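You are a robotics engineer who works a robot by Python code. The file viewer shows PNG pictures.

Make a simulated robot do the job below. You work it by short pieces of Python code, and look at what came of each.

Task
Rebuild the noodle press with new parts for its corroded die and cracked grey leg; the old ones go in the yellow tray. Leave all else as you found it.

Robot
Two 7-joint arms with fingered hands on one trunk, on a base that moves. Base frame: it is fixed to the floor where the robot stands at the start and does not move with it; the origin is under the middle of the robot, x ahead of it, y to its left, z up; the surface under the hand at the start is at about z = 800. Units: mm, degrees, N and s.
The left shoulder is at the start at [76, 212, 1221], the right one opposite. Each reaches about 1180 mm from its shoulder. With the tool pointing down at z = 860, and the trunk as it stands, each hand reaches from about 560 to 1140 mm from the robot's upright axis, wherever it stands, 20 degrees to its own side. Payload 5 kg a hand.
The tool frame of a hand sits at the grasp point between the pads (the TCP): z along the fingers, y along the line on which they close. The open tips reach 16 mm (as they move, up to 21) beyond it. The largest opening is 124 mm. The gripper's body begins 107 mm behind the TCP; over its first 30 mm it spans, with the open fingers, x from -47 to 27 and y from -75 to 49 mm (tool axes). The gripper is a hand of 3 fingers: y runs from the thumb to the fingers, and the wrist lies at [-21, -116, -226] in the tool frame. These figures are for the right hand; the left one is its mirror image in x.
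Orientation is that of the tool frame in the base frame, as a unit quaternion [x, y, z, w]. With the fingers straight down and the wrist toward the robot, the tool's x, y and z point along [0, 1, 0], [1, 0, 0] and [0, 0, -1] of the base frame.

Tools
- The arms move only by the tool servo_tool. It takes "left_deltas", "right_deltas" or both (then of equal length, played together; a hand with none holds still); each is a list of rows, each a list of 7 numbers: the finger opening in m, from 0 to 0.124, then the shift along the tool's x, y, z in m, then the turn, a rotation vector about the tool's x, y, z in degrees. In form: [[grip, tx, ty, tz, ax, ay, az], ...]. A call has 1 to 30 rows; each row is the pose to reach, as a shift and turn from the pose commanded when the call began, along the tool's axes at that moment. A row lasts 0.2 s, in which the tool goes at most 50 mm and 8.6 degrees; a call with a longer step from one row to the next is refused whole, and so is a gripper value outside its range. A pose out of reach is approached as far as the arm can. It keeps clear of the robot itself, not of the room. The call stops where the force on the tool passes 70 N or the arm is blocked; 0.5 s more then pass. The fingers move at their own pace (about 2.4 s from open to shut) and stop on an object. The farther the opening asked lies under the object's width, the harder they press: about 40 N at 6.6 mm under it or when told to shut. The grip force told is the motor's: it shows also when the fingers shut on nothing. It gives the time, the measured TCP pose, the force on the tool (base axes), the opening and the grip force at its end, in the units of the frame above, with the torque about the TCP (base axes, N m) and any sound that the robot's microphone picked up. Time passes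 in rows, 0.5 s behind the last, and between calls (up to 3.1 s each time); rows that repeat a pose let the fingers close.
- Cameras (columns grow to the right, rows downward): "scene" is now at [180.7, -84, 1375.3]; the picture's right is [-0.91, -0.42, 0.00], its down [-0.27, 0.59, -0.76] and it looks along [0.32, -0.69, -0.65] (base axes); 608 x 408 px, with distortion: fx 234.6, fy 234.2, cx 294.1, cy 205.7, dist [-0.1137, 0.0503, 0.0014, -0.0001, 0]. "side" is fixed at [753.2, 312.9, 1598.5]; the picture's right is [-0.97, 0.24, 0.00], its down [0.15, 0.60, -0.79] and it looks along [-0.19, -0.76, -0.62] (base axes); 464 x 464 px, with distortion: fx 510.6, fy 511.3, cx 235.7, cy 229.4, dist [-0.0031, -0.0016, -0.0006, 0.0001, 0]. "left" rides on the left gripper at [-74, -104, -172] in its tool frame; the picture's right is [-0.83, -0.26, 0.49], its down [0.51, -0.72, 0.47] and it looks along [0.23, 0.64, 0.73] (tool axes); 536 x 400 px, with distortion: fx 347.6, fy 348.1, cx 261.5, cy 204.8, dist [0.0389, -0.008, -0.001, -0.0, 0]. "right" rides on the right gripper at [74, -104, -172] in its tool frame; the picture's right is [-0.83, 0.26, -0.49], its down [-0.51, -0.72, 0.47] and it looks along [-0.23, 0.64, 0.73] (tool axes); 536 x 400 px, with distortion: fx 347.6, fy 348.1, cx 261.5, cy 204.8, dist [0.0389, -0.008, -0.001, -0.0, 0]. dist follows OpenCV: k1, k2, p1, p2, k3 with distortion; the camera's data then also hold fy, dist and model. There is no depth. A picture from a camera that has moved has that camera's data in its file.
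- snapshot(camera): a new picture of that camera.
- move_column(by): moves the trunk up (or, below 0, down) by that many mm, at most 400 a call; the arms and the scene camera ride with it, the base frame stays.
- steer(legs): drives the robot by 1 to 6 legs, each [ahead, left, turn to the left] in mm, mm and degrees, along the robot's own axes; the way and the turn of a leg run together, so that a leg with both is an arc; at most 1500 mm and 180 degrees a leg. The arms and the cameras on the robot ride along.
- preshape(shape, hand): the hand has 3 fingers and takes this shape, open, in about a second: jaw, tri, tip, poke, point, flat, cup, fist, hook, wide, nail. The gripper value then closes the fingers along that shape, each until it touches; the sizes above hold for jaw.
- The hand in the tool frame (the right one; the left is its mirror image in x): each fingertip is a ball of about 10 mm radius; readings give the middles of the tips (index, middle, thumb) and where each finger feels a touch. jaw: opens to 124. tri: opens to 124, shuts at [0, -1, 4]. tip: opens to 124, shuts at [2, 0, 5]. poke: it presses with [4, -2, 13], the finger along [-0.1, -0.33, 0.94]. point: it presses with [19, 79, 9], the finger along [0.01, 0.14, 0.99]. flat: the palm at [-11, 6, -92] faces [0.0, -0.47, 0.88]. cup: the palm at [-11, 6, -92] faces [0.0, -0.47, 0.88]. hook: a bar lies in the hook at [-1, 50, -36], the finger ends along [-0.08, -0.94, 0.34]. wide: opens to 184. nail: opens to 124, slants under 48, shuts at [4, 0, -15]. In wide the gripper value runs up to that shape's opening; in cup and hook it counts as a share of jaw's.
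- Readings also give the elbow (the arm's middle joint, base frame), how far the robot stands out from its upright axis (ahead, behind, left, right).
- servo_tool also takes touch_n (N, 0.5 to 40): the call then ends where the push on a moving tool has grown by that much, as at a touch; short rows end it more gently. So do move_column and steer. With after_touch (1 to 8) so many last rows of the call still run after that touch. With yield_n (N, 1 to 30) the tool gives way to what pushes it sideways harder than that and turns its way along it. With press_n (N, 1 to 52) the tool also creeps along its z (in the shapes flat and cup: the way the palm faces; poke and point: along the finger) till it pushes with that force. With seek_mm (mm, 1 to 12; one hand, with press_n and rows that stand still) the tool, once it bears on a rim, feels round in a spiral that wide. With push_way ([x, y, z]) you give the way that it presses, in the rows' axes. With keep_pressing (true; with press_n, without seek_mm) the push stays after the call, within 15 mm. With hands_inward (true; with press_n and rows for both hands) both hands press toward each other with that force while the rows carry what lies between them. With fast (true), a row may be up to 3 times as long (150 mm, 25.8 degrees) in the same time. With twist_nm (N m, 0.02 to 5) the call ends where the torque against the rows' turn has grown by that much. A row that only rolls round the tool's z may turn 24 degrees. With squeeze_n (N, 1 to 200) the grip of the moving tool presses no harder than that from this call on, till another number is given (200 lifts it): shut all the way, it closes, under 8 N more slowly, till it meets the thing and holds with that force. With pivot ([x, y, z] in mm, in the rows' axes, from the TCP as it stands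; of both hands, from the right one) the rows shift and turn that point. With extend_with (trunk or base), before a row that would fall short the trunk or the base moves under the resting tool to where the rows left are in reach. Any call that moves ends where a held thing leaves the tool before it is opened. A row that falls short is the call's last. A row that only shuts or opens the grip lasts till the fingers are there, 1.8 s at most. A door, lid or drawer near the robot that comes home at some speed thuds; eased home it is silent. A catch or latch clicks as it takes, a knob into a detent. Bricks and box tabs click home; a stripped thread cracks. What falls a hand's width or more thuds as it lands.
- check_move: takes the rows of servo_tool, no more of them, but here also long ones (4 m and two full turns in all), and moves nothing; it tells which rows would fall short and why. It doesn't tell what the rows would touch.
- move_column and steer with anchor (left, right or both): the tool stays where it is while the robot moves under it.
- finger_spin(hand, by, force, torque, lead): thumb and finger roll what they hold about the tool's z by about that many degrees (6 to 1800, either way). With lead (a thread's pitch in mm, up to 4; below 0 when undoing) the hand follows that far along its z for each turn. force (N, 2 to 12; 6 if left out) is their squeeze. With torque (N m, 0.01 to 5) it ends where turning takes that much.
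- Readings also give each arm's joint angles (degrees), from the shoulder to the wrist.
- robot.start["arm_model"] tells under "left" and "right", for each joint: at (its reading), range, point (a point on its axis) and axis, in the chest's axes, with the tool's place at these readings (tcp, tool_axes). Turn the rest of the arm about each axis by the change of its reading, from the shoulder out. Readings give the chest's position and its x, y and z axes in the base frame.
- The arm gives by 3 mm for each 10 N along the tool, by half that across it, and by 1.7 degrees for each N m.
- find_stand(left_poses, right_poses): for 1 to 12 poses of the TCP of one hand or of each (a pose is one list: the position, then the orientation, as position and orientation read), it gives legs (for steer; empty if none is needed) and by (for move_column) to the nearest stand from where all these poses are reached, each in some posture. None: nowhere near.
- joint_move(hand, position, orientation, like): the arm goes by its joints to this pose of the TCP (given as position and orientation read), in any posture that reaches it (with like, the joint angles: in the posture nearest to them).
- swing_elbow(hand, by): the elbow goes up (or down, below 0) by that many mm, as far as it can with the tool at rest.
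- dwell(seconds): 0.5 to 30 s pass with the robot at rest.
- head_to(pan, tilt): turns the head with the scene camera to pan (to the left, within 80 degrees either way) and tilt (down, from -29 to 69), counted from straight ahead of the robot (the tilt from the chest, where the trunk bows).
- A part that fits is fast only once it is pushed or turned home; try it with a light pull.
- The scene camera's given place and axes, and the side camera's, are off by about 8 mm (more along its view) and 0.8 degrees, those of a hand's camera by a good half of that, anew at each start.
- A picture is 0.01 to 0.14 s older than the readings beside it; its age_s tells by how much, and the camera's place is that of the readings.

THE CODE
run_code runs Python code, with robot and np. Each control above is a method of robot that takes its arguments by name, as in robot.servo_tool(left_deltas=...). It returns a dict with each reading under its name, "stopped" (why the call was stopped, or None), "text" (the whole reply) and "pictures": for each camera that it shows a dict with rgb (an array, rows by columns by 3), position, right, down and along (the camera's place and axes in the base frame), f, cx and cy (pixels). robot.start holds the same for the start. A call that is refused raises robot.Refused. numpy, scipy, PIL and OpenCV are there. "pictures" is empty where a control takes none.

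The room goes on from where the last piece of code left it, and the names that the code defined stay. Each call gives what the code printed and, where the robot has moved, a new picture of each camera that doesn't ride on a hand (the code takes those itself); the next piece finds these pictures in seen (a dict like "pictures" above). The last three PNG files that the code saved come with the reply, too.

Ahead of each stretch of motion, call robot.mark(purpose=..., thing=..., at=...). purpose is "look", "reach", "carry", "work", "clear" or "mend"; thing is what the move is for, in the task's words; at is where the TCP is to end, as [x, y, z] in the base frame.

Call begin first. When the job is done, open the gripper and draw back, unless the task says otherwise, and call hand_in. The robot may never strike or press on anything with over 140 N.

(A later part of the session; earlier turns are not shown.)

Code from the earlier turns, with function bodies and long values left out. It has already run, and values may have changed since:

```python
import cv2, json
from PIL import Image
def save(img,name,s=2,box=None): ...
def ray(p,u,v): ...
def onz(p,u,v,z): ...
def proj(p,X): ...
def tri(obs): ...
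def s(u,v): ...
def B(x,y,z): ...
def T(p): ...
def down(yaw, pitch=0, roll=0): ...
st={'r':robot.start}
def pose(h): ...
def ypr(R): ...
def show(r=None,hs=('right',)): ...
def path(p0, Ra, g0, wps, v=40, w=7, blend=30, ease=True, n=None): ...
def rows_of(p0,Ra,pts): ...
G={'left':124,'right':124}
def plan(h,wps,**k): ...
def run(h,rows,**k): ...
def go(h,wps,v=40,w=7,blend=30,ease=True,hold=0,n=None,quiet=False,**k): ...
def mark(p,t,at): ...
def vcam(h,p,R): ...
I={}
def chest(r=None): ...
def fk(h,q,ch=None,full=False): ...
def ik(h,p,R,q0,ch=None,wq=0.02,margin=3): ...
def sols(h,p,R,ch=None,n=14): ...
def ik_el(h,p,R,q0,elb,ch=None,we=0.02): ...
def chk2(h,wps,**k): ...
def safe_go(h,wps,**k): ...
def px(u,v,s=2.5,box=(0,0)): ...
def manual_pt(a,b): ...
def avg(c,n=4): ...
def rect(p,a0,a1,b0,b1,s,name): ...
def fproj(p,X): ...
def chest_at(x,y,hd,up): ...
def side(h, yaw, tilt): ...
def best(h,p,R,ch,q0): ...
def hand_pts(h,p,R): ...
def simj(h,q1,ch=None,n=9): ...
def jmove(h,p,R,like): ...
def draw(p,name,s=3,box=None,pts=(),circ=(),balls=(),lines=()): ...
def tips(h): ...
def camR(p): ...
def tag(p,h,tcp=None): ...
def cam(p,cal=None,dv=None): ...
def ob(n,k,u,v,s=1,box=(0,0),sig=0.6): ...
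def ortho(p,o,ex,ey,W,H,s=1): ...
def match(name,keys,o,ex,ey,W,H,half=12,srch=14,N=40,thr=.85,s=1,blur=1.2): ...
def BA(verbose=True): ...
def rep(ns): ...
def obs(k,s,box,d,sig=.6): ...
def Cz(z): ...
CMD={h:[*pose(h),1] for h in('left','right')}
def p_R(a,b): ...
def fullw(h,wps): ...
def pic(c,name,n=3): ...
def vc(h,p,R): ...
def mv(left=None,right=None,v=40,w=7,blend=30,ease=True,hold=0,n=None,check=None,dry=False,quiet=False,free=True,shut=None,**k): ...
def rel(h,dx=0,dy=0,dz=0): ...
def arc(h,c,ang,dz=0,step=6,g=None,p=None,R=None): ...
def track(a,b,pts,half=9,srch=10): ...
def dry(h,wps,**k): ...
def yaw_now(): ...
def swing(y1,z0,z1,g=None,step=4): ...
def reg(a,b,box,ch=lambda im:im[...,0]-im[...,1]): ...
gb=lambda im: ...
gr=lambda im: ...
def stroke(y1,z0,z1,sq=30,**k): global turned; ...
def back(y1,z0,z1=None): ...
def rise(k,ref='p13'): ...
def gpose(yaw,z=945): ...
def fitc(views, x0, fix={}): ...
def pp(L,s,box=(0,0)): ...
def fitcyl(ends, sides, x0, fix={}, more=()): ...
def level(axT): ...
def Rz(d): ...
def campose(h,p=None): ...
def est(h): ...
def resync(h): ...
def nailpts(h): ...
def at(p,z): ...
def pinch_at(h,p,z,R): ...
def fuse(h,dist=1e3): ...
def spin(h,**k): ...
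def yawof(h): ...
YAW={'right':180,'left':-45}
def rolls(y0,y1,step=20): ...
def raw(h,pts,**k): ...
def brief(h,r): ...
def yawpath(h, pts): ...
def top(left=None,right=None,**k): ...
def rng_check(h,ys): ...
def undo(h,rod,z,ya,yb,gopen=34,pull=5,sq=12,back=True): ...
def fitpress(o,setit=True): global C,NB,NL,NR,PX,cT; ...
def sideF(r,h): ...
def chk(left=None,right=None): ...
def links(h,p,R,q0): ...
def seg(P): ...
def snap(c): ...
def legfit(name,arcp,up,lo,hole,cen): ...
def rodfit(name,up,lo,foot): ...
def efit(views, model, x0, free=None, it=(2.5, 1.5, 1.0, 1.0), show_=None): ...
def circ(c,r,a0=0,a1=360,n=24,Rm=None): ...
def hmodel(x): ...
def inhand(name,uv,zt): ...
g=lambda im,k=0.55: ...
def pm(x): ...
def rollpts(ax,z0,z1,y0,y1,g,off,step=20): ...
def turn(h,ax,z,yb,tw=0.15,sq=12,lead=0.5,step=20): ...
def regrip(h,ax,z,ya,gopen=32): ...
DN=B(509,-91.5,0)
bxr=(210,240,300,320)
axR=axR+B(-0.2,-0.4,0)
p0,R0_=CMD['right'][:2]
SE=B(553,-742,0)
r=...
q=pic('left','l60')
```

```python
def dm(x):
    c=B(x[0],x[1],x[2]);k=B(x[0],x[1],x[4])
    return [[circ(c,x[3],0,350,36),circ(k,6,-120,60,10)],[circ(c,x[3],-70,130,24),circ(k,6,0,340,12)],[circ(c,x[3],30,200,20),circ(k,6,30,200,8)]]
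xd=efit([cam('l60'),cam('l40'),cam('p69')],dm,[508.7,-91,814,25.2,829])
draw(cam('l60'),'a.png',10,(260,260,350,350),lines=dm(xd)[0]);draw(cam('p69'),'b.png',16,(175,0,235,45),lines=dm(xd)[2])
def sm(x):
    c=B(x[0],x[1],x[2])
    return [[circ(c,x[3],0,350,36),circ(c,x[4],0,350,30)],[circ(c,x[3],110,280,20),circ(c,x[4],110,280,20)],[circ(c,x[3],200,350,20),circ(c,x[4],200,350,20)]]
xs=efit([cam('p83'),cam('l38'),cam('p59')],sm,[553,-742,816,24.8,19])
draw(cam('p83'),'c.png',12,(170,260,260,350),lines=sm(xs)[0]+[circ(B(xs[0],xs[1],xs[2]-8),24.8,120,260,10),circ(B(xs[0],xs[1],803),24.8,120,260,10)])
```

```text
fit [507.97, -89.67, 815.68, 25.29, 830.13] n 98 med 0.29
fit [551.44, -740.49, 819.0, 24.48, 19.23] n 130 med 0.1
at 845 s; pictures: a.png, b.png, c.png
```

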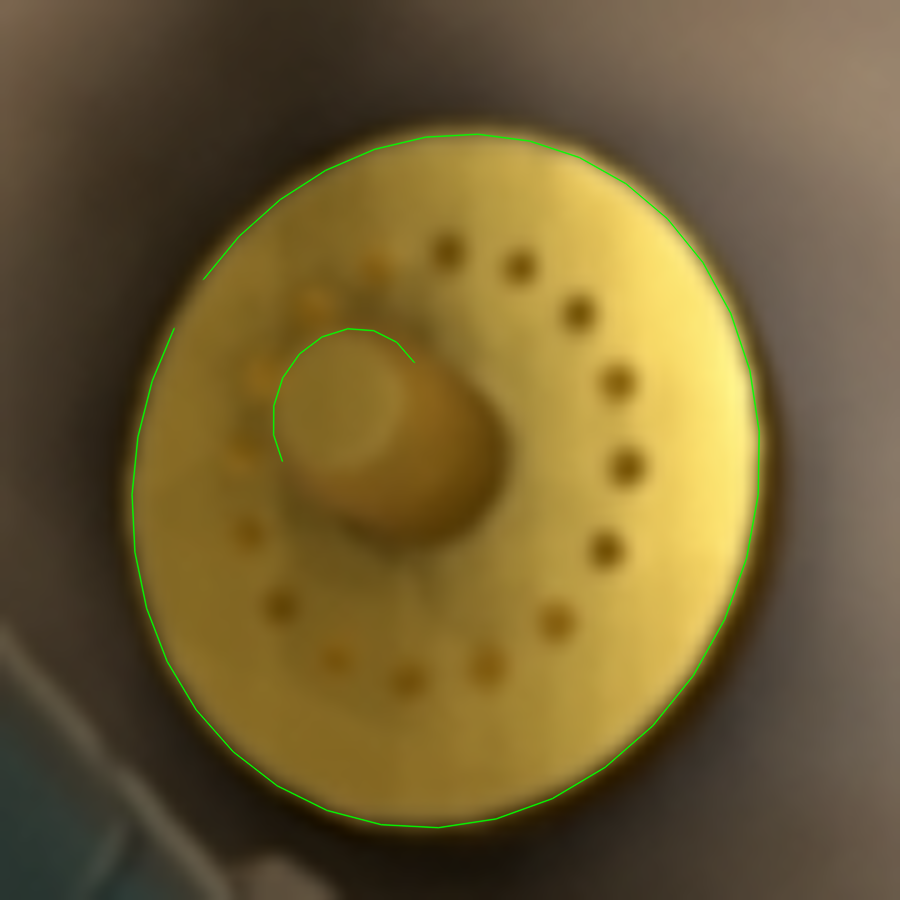

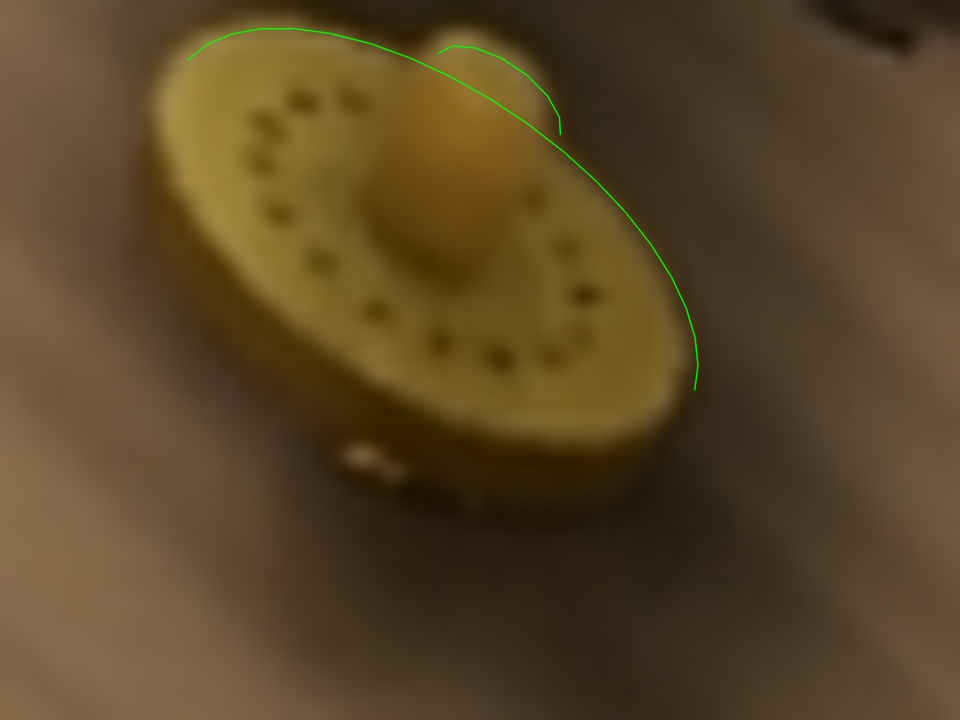

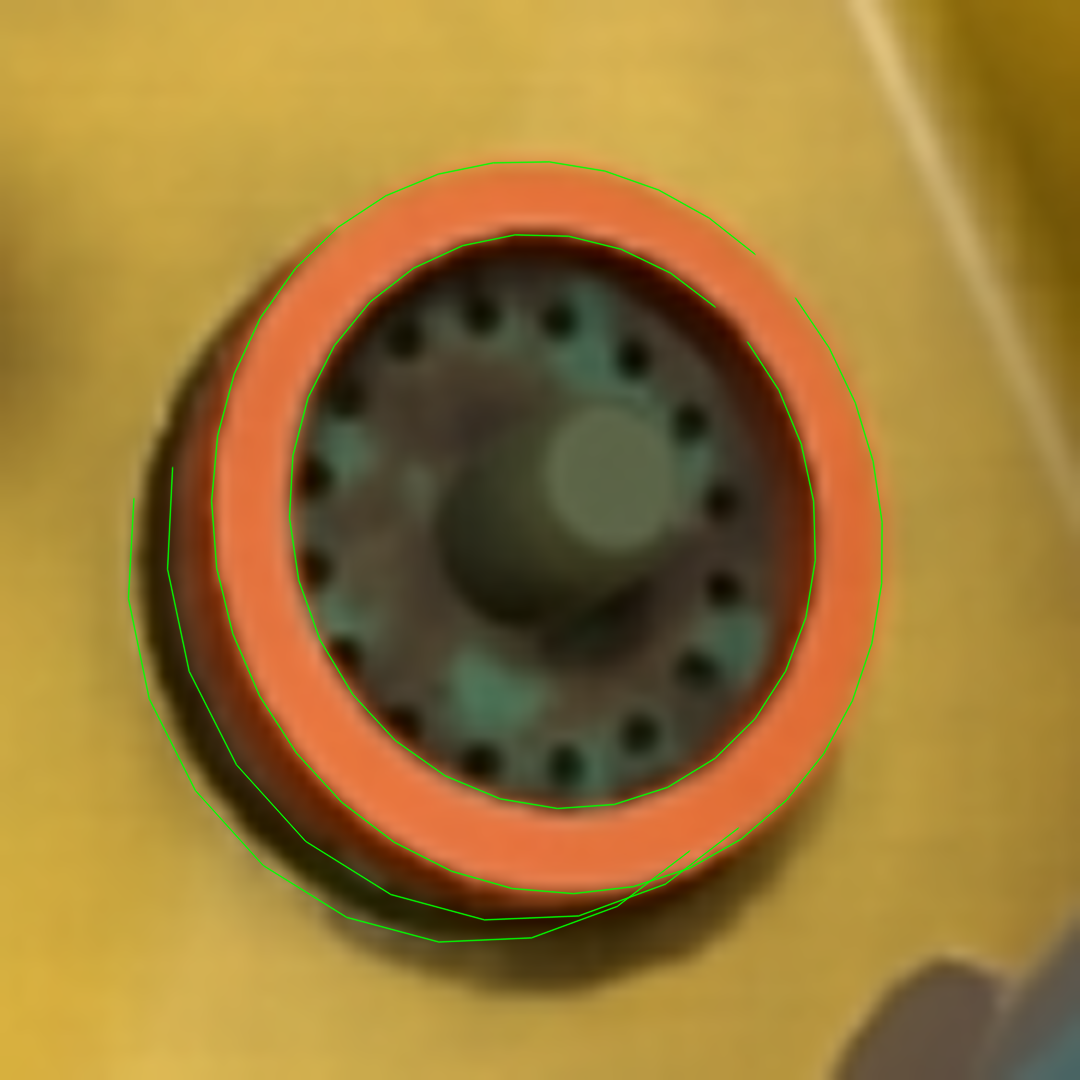

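```python
DN=B(508.1,-89.9,0);SE=B(551.6,-740.7,0)
pl=DN-down(-40)@np.array([-4,0,0.]);pr=SE-down(16)@np.array([3,0,0.])
mark('reach','new die',at(pl,817))
r=top(left=[(at(pl,860),-40,40),(at(pl,838),-40,24)],right=[(at(pr,875),16,62),(at(pr,842),16,56)],v=10,hold=3)
print(r['left_fingertips'],r['right_fingertips'])
q=pic('right','p84');draw(q,'a.png',6,(170,190,350,370),circ=[(at(SE,818.5),24.5)])
q=pic('left','l61');draw(q,'b.png',6,(190,180,370,360),circ=[(at(DN,815.5),25),(at(DN,830.5),5)])
for h in('left','right'): print(T(est(h)[0]-CMD[h][0]))
```

```text
left T [511.2 -86.8 840.5] ypr [-39.9  -0.1   0.5] F_T [0.1 0.2 0.2] tq [-0.01, 0.0, 0.03] gap 24.7 gf 0.1 q [76.2, 61.6, -94.2, 125.7, 29.8, -47.7, 51.8] elbT [ 308.9  400.5 1201.8]
right T [ 552.9 -744.6  842.5] ypr [16.  -0.2 -0.1] F_T [0.  0.2 0.4] tq [-0.01, 0.01, 0.0] gap 56.3 gf 0.0 q [81.9, 75.2, -93.1, 94.4, 83.9, -27.1, -4.4] elbT [  56.8 -855.6 1267.5]
time_s: 848.2 | left_mean force: [-0.04, -0.01, -0.15] | right_mean force: [-0.14, 0.34, 0.28] | left joints allow a turn about the tool's z of: [220.0, -120.0] | right joints allow a turn about the tool's z of: [0.0, 0.0]
[[-5.2, 20.5, -15.2], [13.6, -4.1, -57.5], [-2.9, -22.6, -17.0]] [[2.0, 38.9, -7.3], [-13.0, -3.7, -56.8], [2.3, -39.9, -8.6]]
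[0.5 0.1 1.6]
[ 0.1 -0.5  0.3]
at 848 s; pictures: scene, side, a.png, b.png
```

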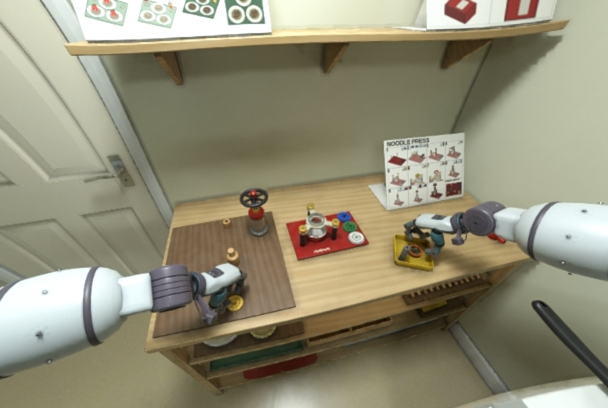

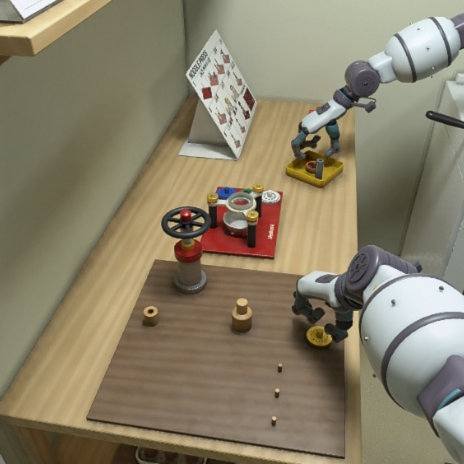

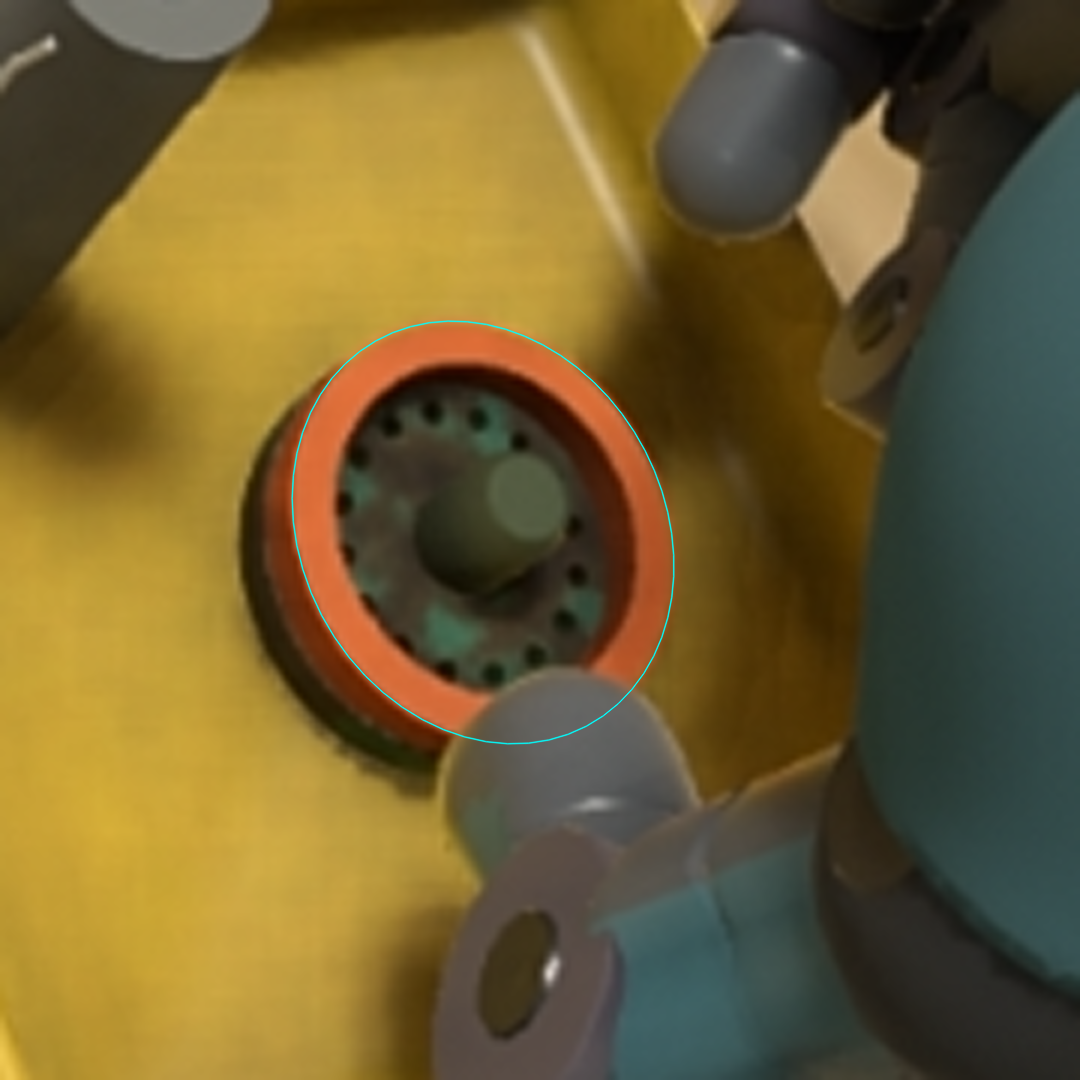

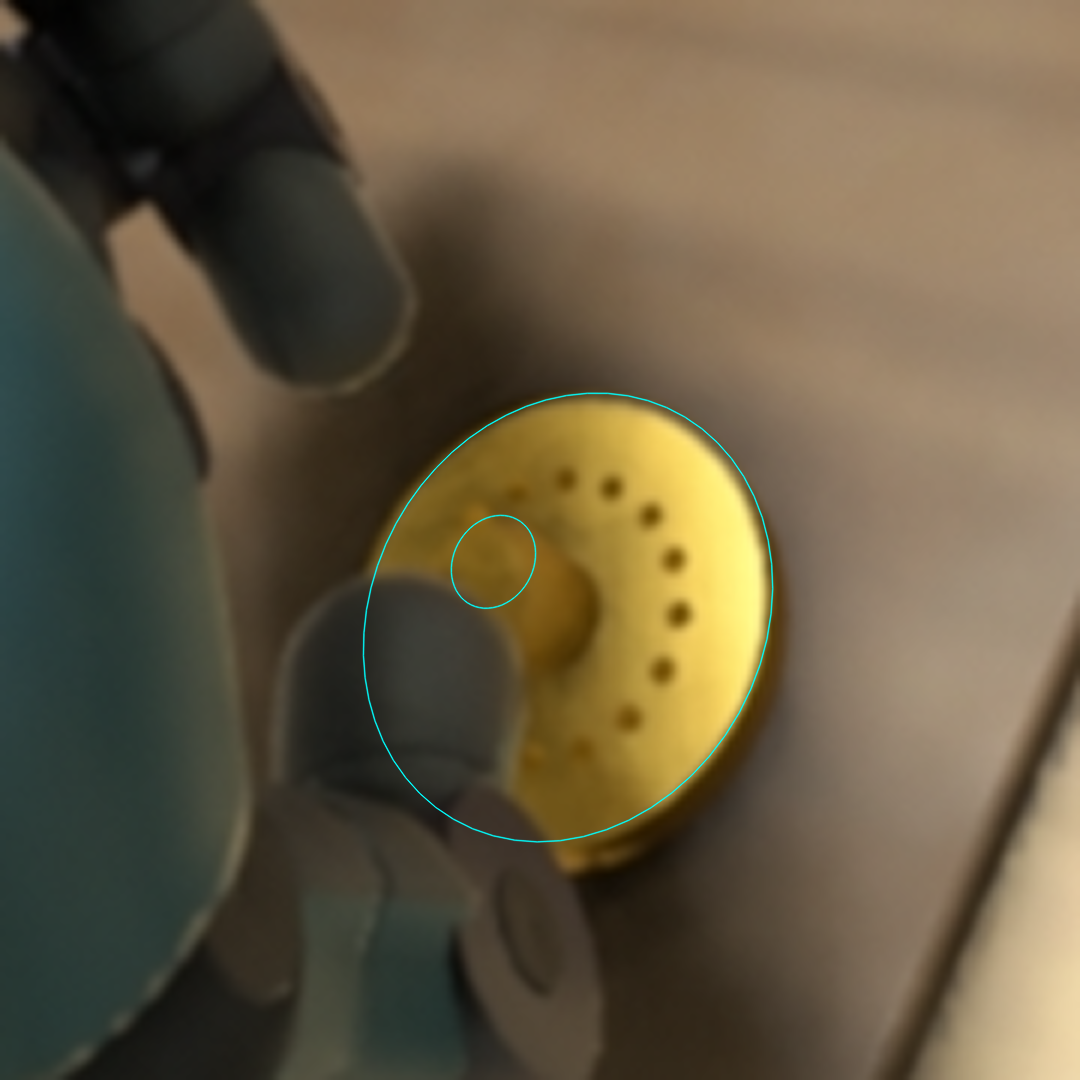

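```python
ks=[k for k in I if k[0]=='l' and 8<=int(''.join(c for c in k if c.isdigit()) or 0)<=27]
ims=[]
for k in ks:
    im=cv2.resize(I[k]['rgb'],(268,200));cv2.putText(im,k,(5,20),0,0.7,(255,0,0),2);ims.append(im)
while len(ims)%5: ims.append(np.zeros_like(ims[0]))
Image.fromarray(np.vstack([np.hstack(ims[i:i+5]) for i in range(0,len(ims),5)])).save('a.png')
ks=[k for k in I if k[0]=='p' and 26<=int(''.join(c for c in k if c.isdigit()) or 0)<=40]
ims=[]
for k in ks:
    im=cv2.resize(I[k]['rgb'],(268,200));cv2.putText(im,k,(5,20),0,0.7,(255,0,0),2);ims.append(im)
while len(ims)%5: ims.append(np.zeros_like(ims[0]))
Image.fromarray(np.vstack([np.hstack(ims[i:i+5]) for i in range(0,len(ims),5)])).save('b.png')
```

```text
at 848 s; pictures: a.png, b.png
```

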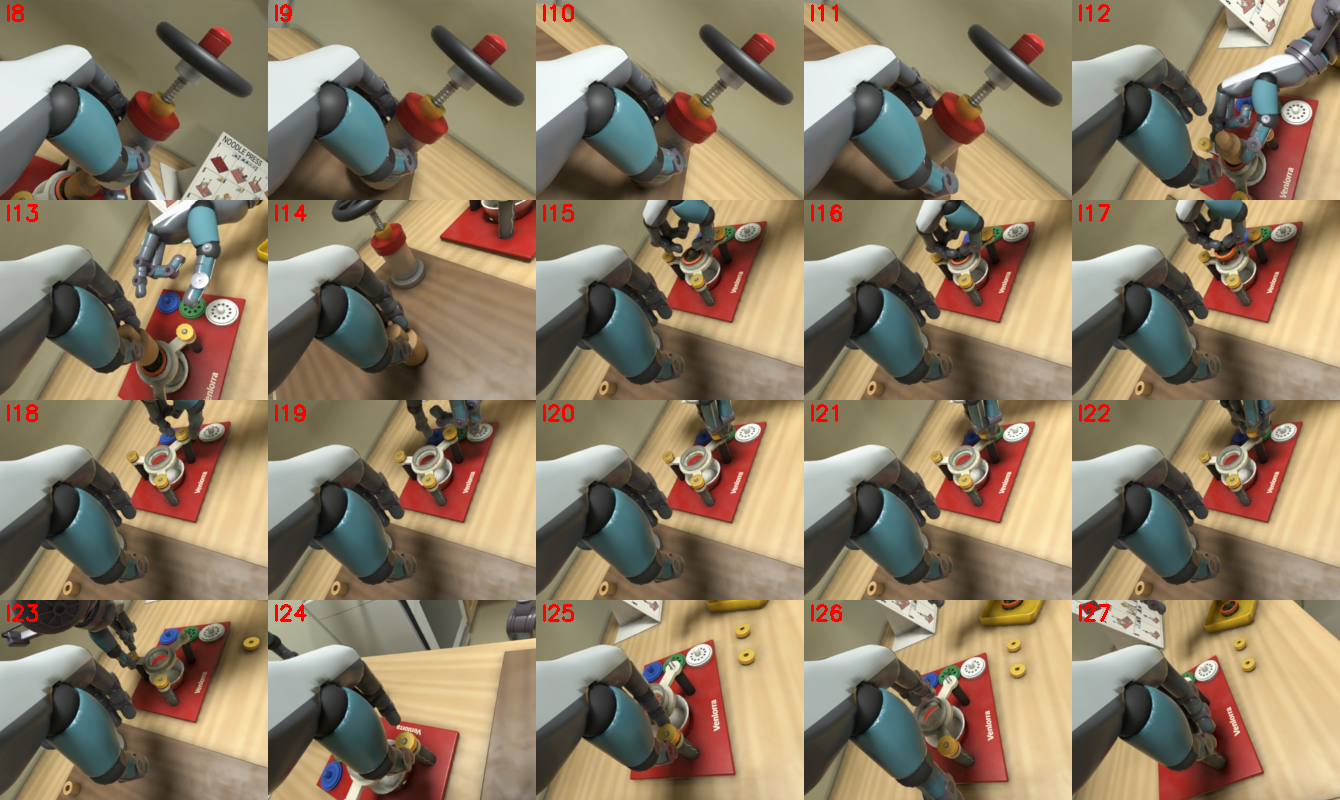

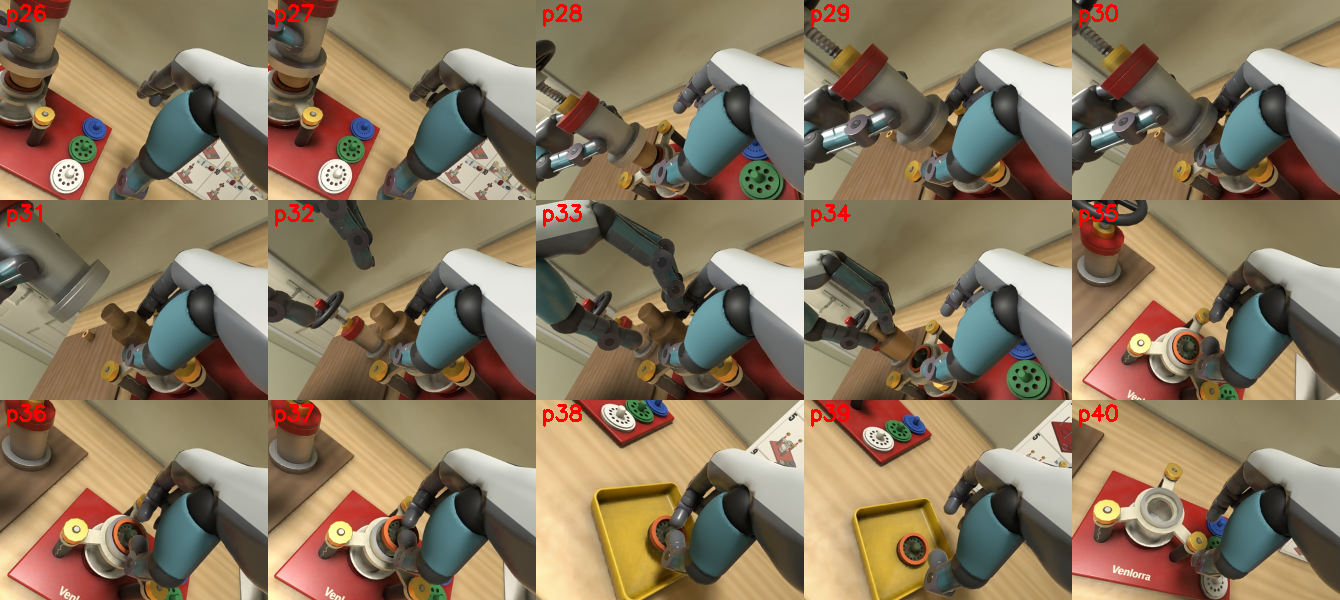

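```python
b_=(240,50,380,170)
ims=[cv2.resize(g(I[k]['rgb'][b_[1]:b_[3],b_[0]:b_[2]],.6),None,fx=5,fy=5,interpolation=cv2.INTER_CUBIC) for k in('l15','l16','l17')]
Image.fromarray(np.vstack([np.hstack(ims[:2]),np.hstack([ims[2],ims[2]*0])])).save('a.png')
save(g(I['p32']['rgb'],.6),'b.png',9,(140,50,250,160))
save(g(I['p35']['rgb'],.8),'c.png',7,(160,230,310,360))
for k in('p35','p36','p37'): print(k,T(I[k]['t']),ypr(I[k]['R']))
```

```text
p35 [ 723.  -409.5  964.8] [8.  0.1 0.1]
p36 [ 724.3 -412.5  916.1] [8.1 0.  0. ]
p37 [ 724.9 -413.1  924.7] [ 8.  -0.1  0.1]
at 848 s; pictures: a.png, b.png, c.png
```

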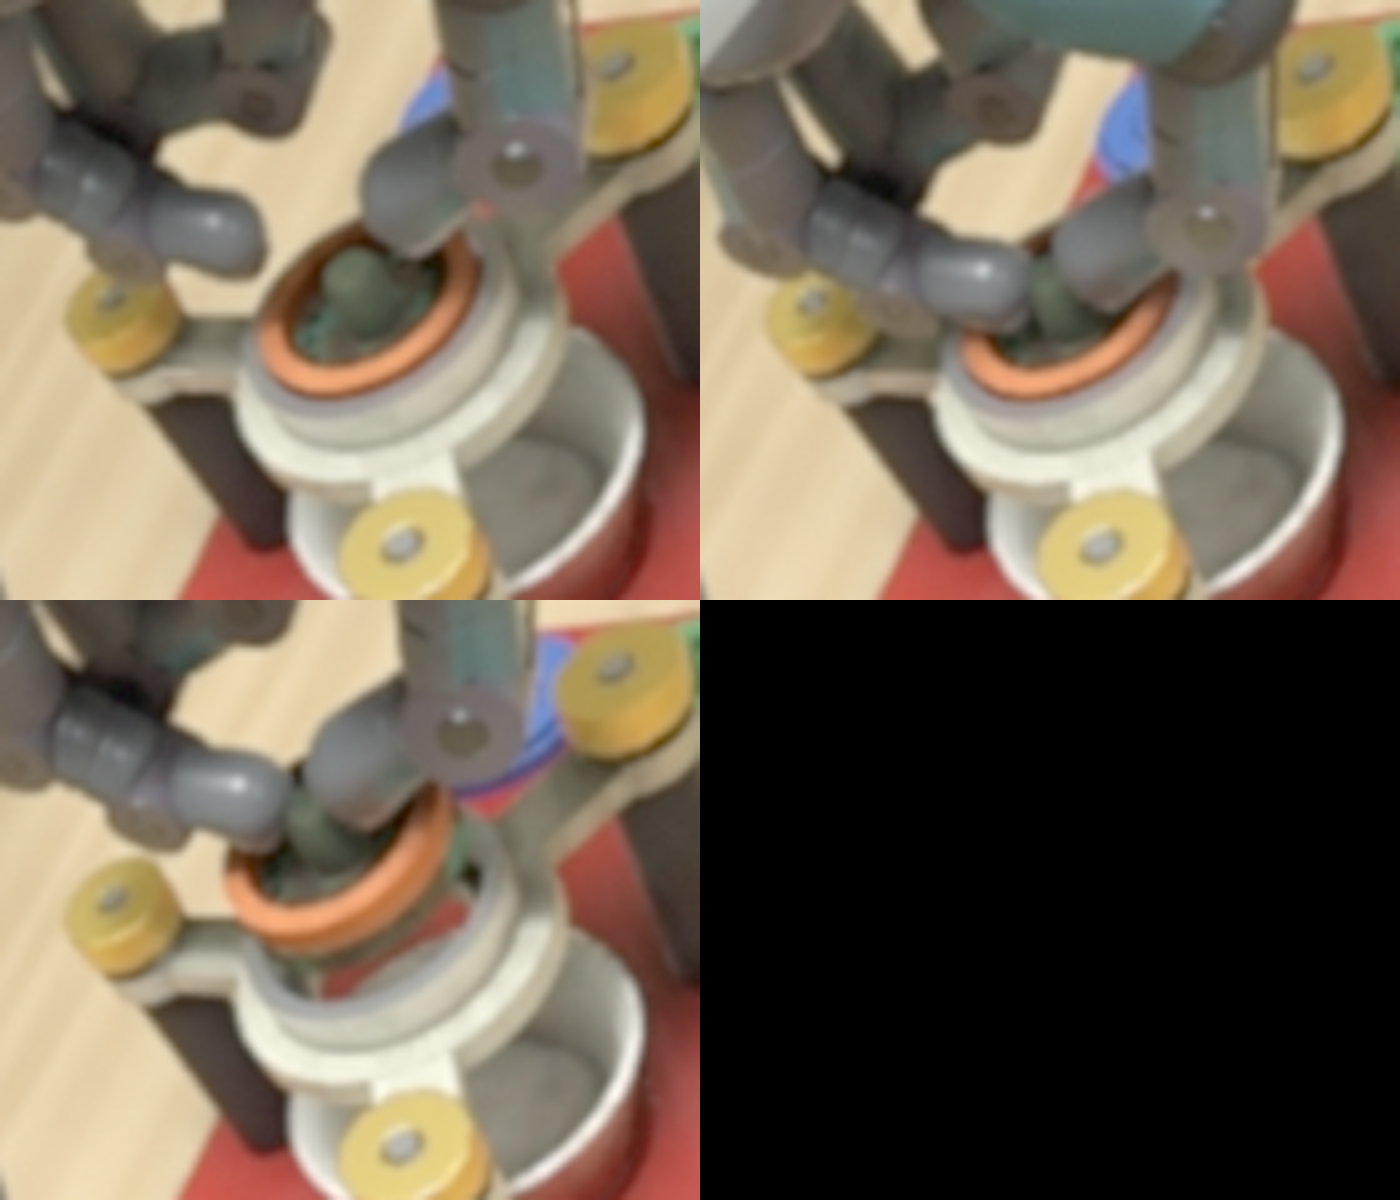

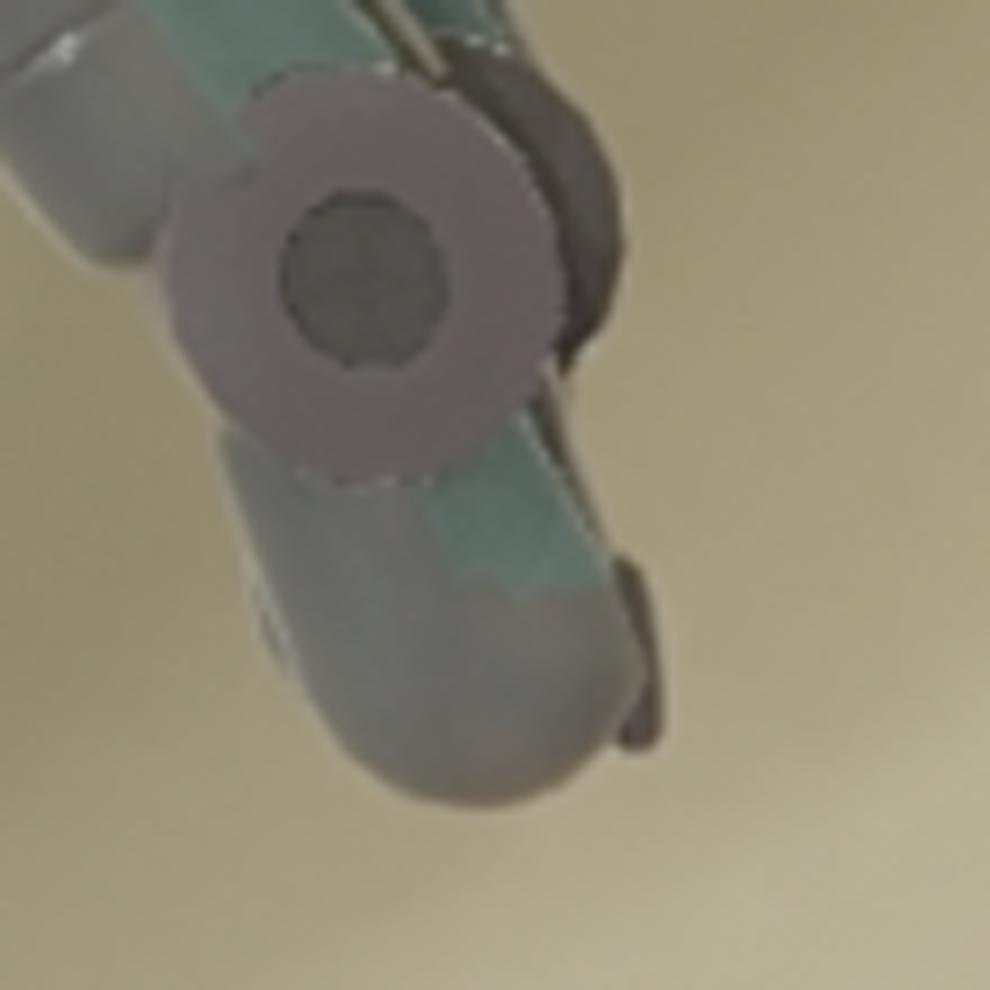

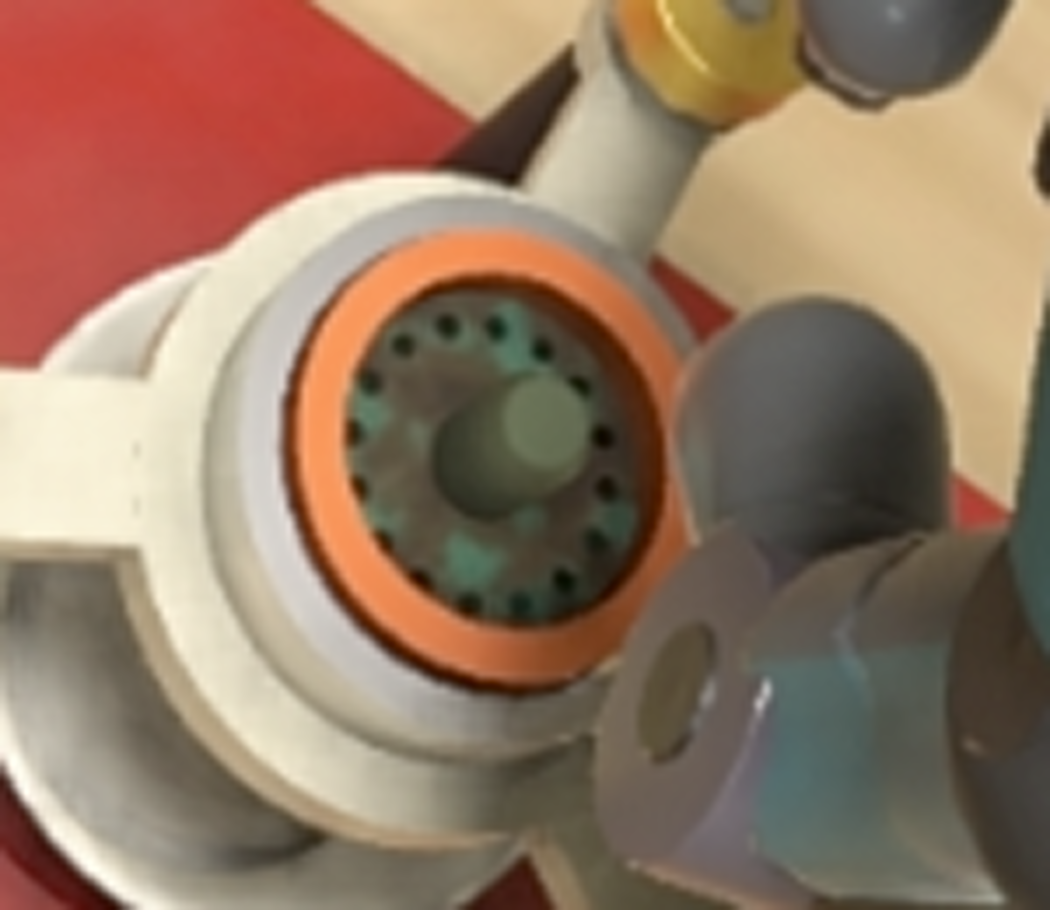

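```python
q=cam('l61')
xk=efit([q],lambda x:[[circ(B(x[0],x[1],815.6),x[2],-130,170,30)]],[508.1,-89.9,25])
DN=B(xk[0],xk[1],0);pl=DN-down(-40)@np.array([-4,-0.8,0.])
r=top(left=[(at(pl,825),-40,24),(at(pl,812),-40,23)],v=8,touch_n=3,hold=1);print(r.get('left_touch'))
if not r['stopped']:
    P_=CMD['left'][:2];r=raw('left',[(*P_,23),(*P_,0),(*P_,0),(*P_,0)],squeeze_n=9);show(r,('left',));print(r['left_fingertips'])
q=pic('left','l62');draw(q,'b.png',6,(190,180,370,360),circ=[(at(DN,815.6),25)])
print(T(est('left')[0]),T(CMD['left'][0]))
```

```text
fit [508.6, -88.36, 25.45] n 23 med 0.1
left T [512.8 -87.7 812.1] ypr [-39.8   0.    0.1] F_T [-0.3 -0.3  0.6] tq [0.01, 0.01, -0.04] gap 24.7 gf 0.1 q [74.8, 60.6, -95.5, 123.2, 27.1, -45.2, 53.2] elbT [ 309.3  394.3 1192.9]
time_s: 849.8 | left joints allow a turn about the tool's z of: [30.0, -120.0]
None
left T [512.7 -87.8 812.5] ypr [-39.8   0.1   0.1] F_T [0.9 0.3 1. ] tq [-0.01, -0.02, -0.02] gap 6.7 gf 9.1 q [74.8, 60.6, -95.5, 123.2, 27.1, -45.2, 53.2] elbT [ 309.1  396.9 1194.2]
time_s: 851.8 | left_mean force: [0.22, 0.33, 0.09] | left_touch: [[-4.3, 3.1, -14.2], -, [-3.9, -9.7, -15.6]] | right_mean force: [0.04, -0.01, 0.24] | left joints allow a turn about the tool's z of: [30.0, -120.0]
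[[-7.5, 10.5, -14.3], [12.8, -3.9, -66.4], [-2.7, -17.0, -17.7]]
[512.6 -87.9 812.8] [512.1 -86.7 812.2]
at 852 s; pictures: scene, side, b.png
```

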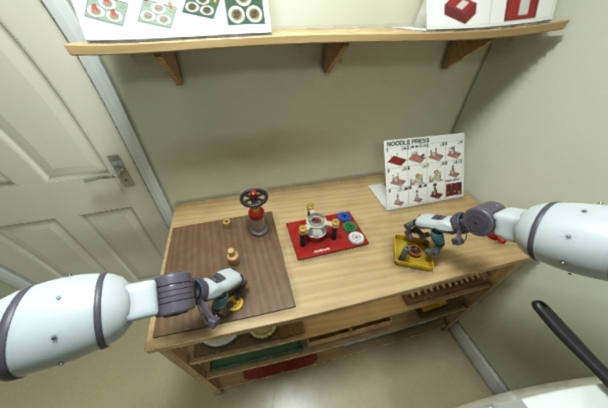

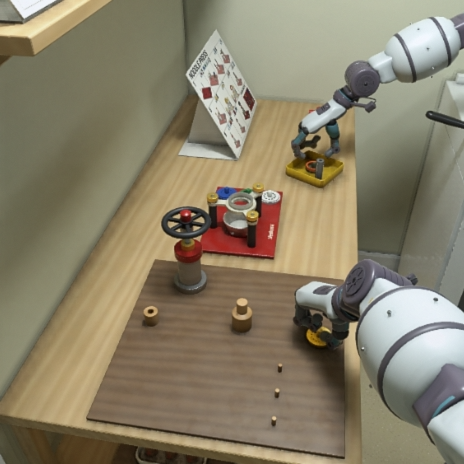

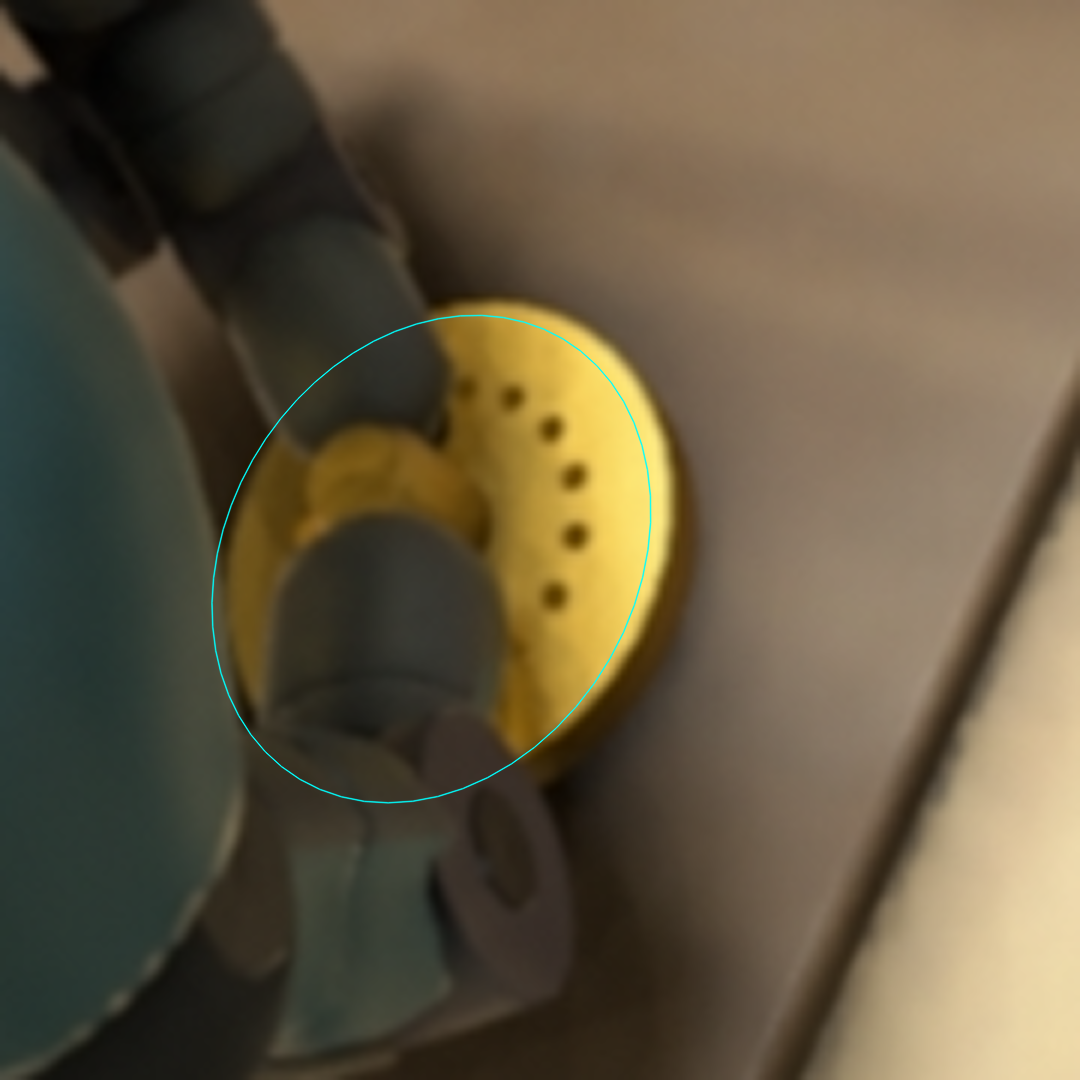

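```python
zgd=est('left')[0][2]
tg=Cz(916)-down(-28.5)@np.array([-4.5,-2.5,0])
mark('carry','new die',at(tg,898))
r=top(left=[(rel('left',dz=25),-40,0)],right=[(rel('right',dz=24),16,70)],v=8,quiet=True);brief('left',r)
if r['left_finger_gap']>3:
    r=top(left=[(B(525,-125,900),-38,0),(B(620,-300,950),-32,0),(at(tg,940),-28.5,0),(at(tg,916),-28.5,0)],v=32,hold=1);print(r['left_fingertips'])
r=robot.preshape(shape='tip',hand='right');st['r']=r;G['right']=124
q=pic('left','l63');draw(q,'b.png',5,(170,170,390,390),circ=[(Cz(902.8),25.2),(Cz(902.8),29.7),(Cz(q['Rt'][1][2]+2.8),25)])
print(T(est('left')[0]),T(CMD['left'][0]))
```

```text
left T [514.  -87.7 837. ] yaw -39.9 mF [-0.7 -0.1 -1.6] tq [-0.01, 0.0, 0.03] gap 6.3 t 853.1 None []
left T [ 723.  -404.7  911.9] ypr [-28.7  -0.2   0.1] F_T [-0.4  0.  -1.7] tq [0.04, -0.01, 0.01] gap 5.9 gf 9.2 q [87.5, 17.9, -87.6, 85.2, 42.7, -61.5, 55.6] elbT [ 487.    86.8 1187.7]
time_s: 857.0 | left_touch: [[-5.6, 4.5, -14.8], -, [-3.6, -8.8, -16.5]] | left joints allow a turn about the tool's z of: [120.0, -140.0]
[[-5.5, 11.1, -13.6], [13.0, -3.3, -70.6], [-3.0, -16.6, -17.3]]
[ 721.8 -405.1  912.7] [ 721.1 -404.3  915.5]
at 861 s; pictures: scene, side, b.png
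```

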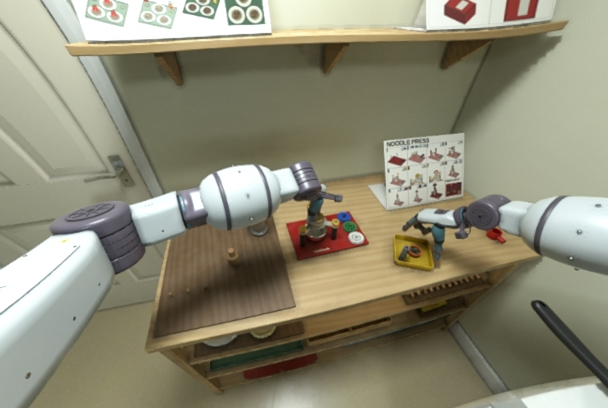

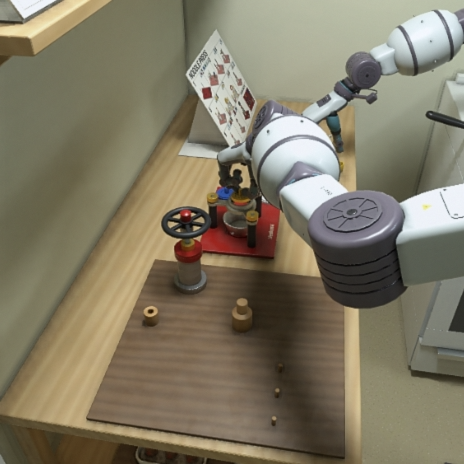

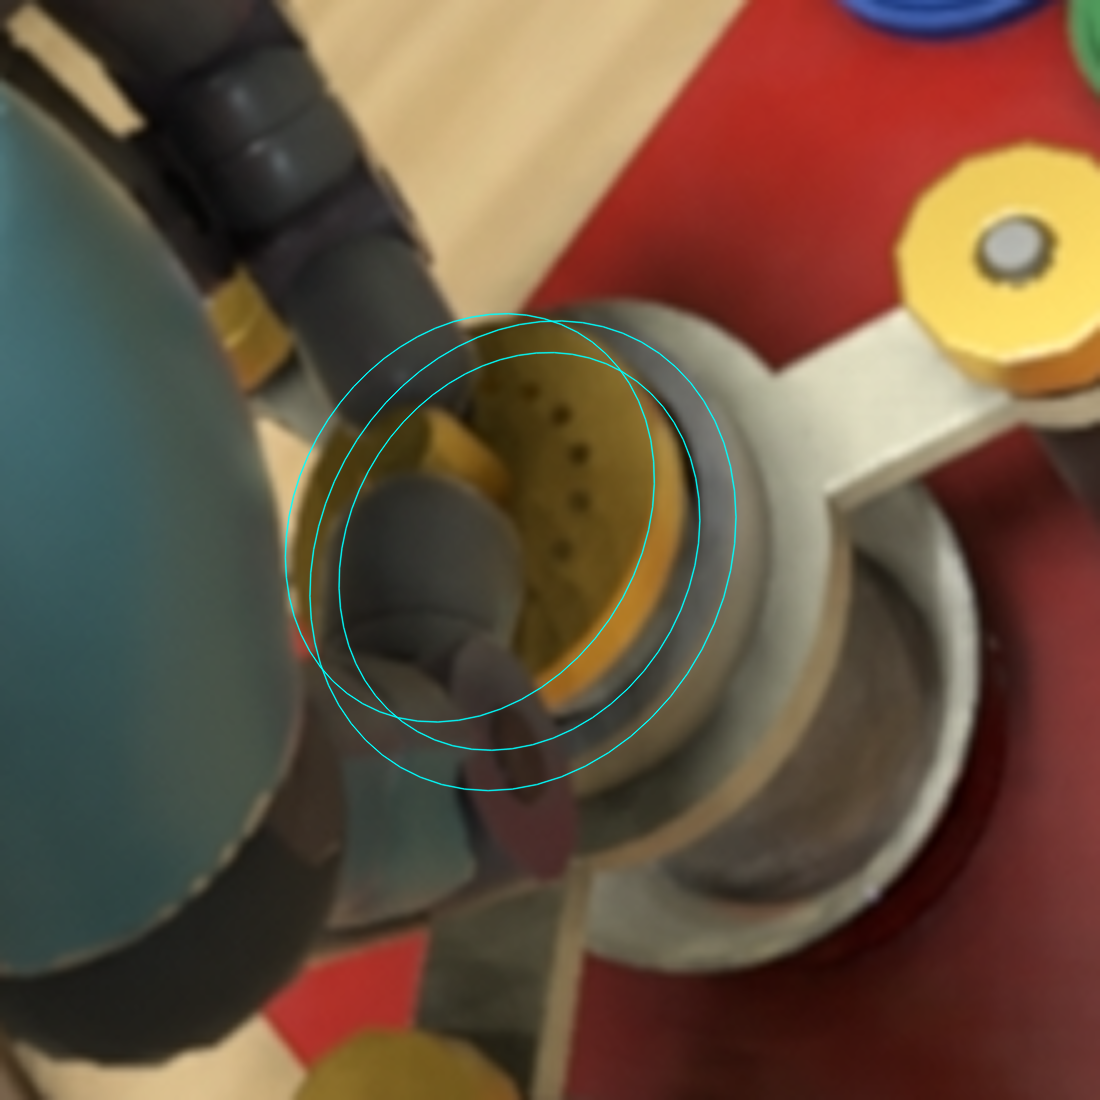

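```python
q=cam('l63');zt=q['Rt'][1][2]
def dm2(x):
    c=B(x[0],x[1],x[2]);Rm=level((x[4],x[5])).T
    return [[circ(c,x[3],-125,-55,12,Rm),circ(c,x[3],-55,-35,3,Rm),circ(c,x[3],-200,-125,12,Rm),circ(c,x[3],30,110,12,Rm),circ(c-Rm@np.array([0,0,x[6]]),x[3],-200,-110,14,Rm)]]
x1=efit([q],dm2,[717,-407,zt+2.8,25,0,0,7.3],free=[0,1,3,6])
x2=efit([q],dm2,x1,free=[0,1,4,5])
rm=lambda x:[[circ(B(x[0],x[1],902.8),x[2],-190,-70,24),circ(B(x[0],x[1],902.8),x[3],-125,-85,8),circ(B(x[0],x[1],891.5),37.5,-100,-60,8),circ(B(x[0],x[1],891.5),37.5,-200,-135,12)]]
x3=efit([q],rm,[717,-407,29.7,25.2])
q2=dict(q);q2['rgb']=g(q['rgb'],.7);draw(q2,'a.png',9,(215,215,345,350),lines=dm2(x1)[0]+rm(x3)[0])
q0=cam('l62');R0_,t0=q0['Rt']
x0=efit([q0],lambda x:[[circ(B(x[0],x[1],815.6),x[2],-200,-60,24),circ(B(x[0],x[1],815.6),x[2],30,90,10)]],[508,-90,25]);print(R0_.T@(B(x0[0],x0[1],815.6)-t0),q['Rt'][0].T@(B(*x1[:3])-q['Rt'][1]))
```

```text
code55:4: RuntimeWarning: invalid value encountered in divide
  v=np.cross(a,[0,0,1.]);return Rot.from_rotvec(v/np.linalg.norm(v)*np.arcsin(np.linalg.norm(v))).as_matrix()
fit [717.0, -407.0, 915.45, 25.0, 0.0, 0.0, 7.3] n 4 med 0.0
fit [717.0, -407.0, 915.45, 25.0, 0.0, 0.0, 7.3] n 4 med 0.0
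fit [718.02, -407.51, 30.09, 24.35] n 44 med 0.19
code17:17: RuntimeWarning: invalid value encountered in cast
  u=f(L); cv2.polylines(im,[(u*16).round().astype(np.int32)],False,(0,255,0),1,cv2.LINE_AA,4)
fit [507.52, -89.82, 25.36] n 33 med 0.09
[-4.7 -2.7 -2.8] [-4.  -3.3 -2.8]
at 861 s; pictures: a.png
```

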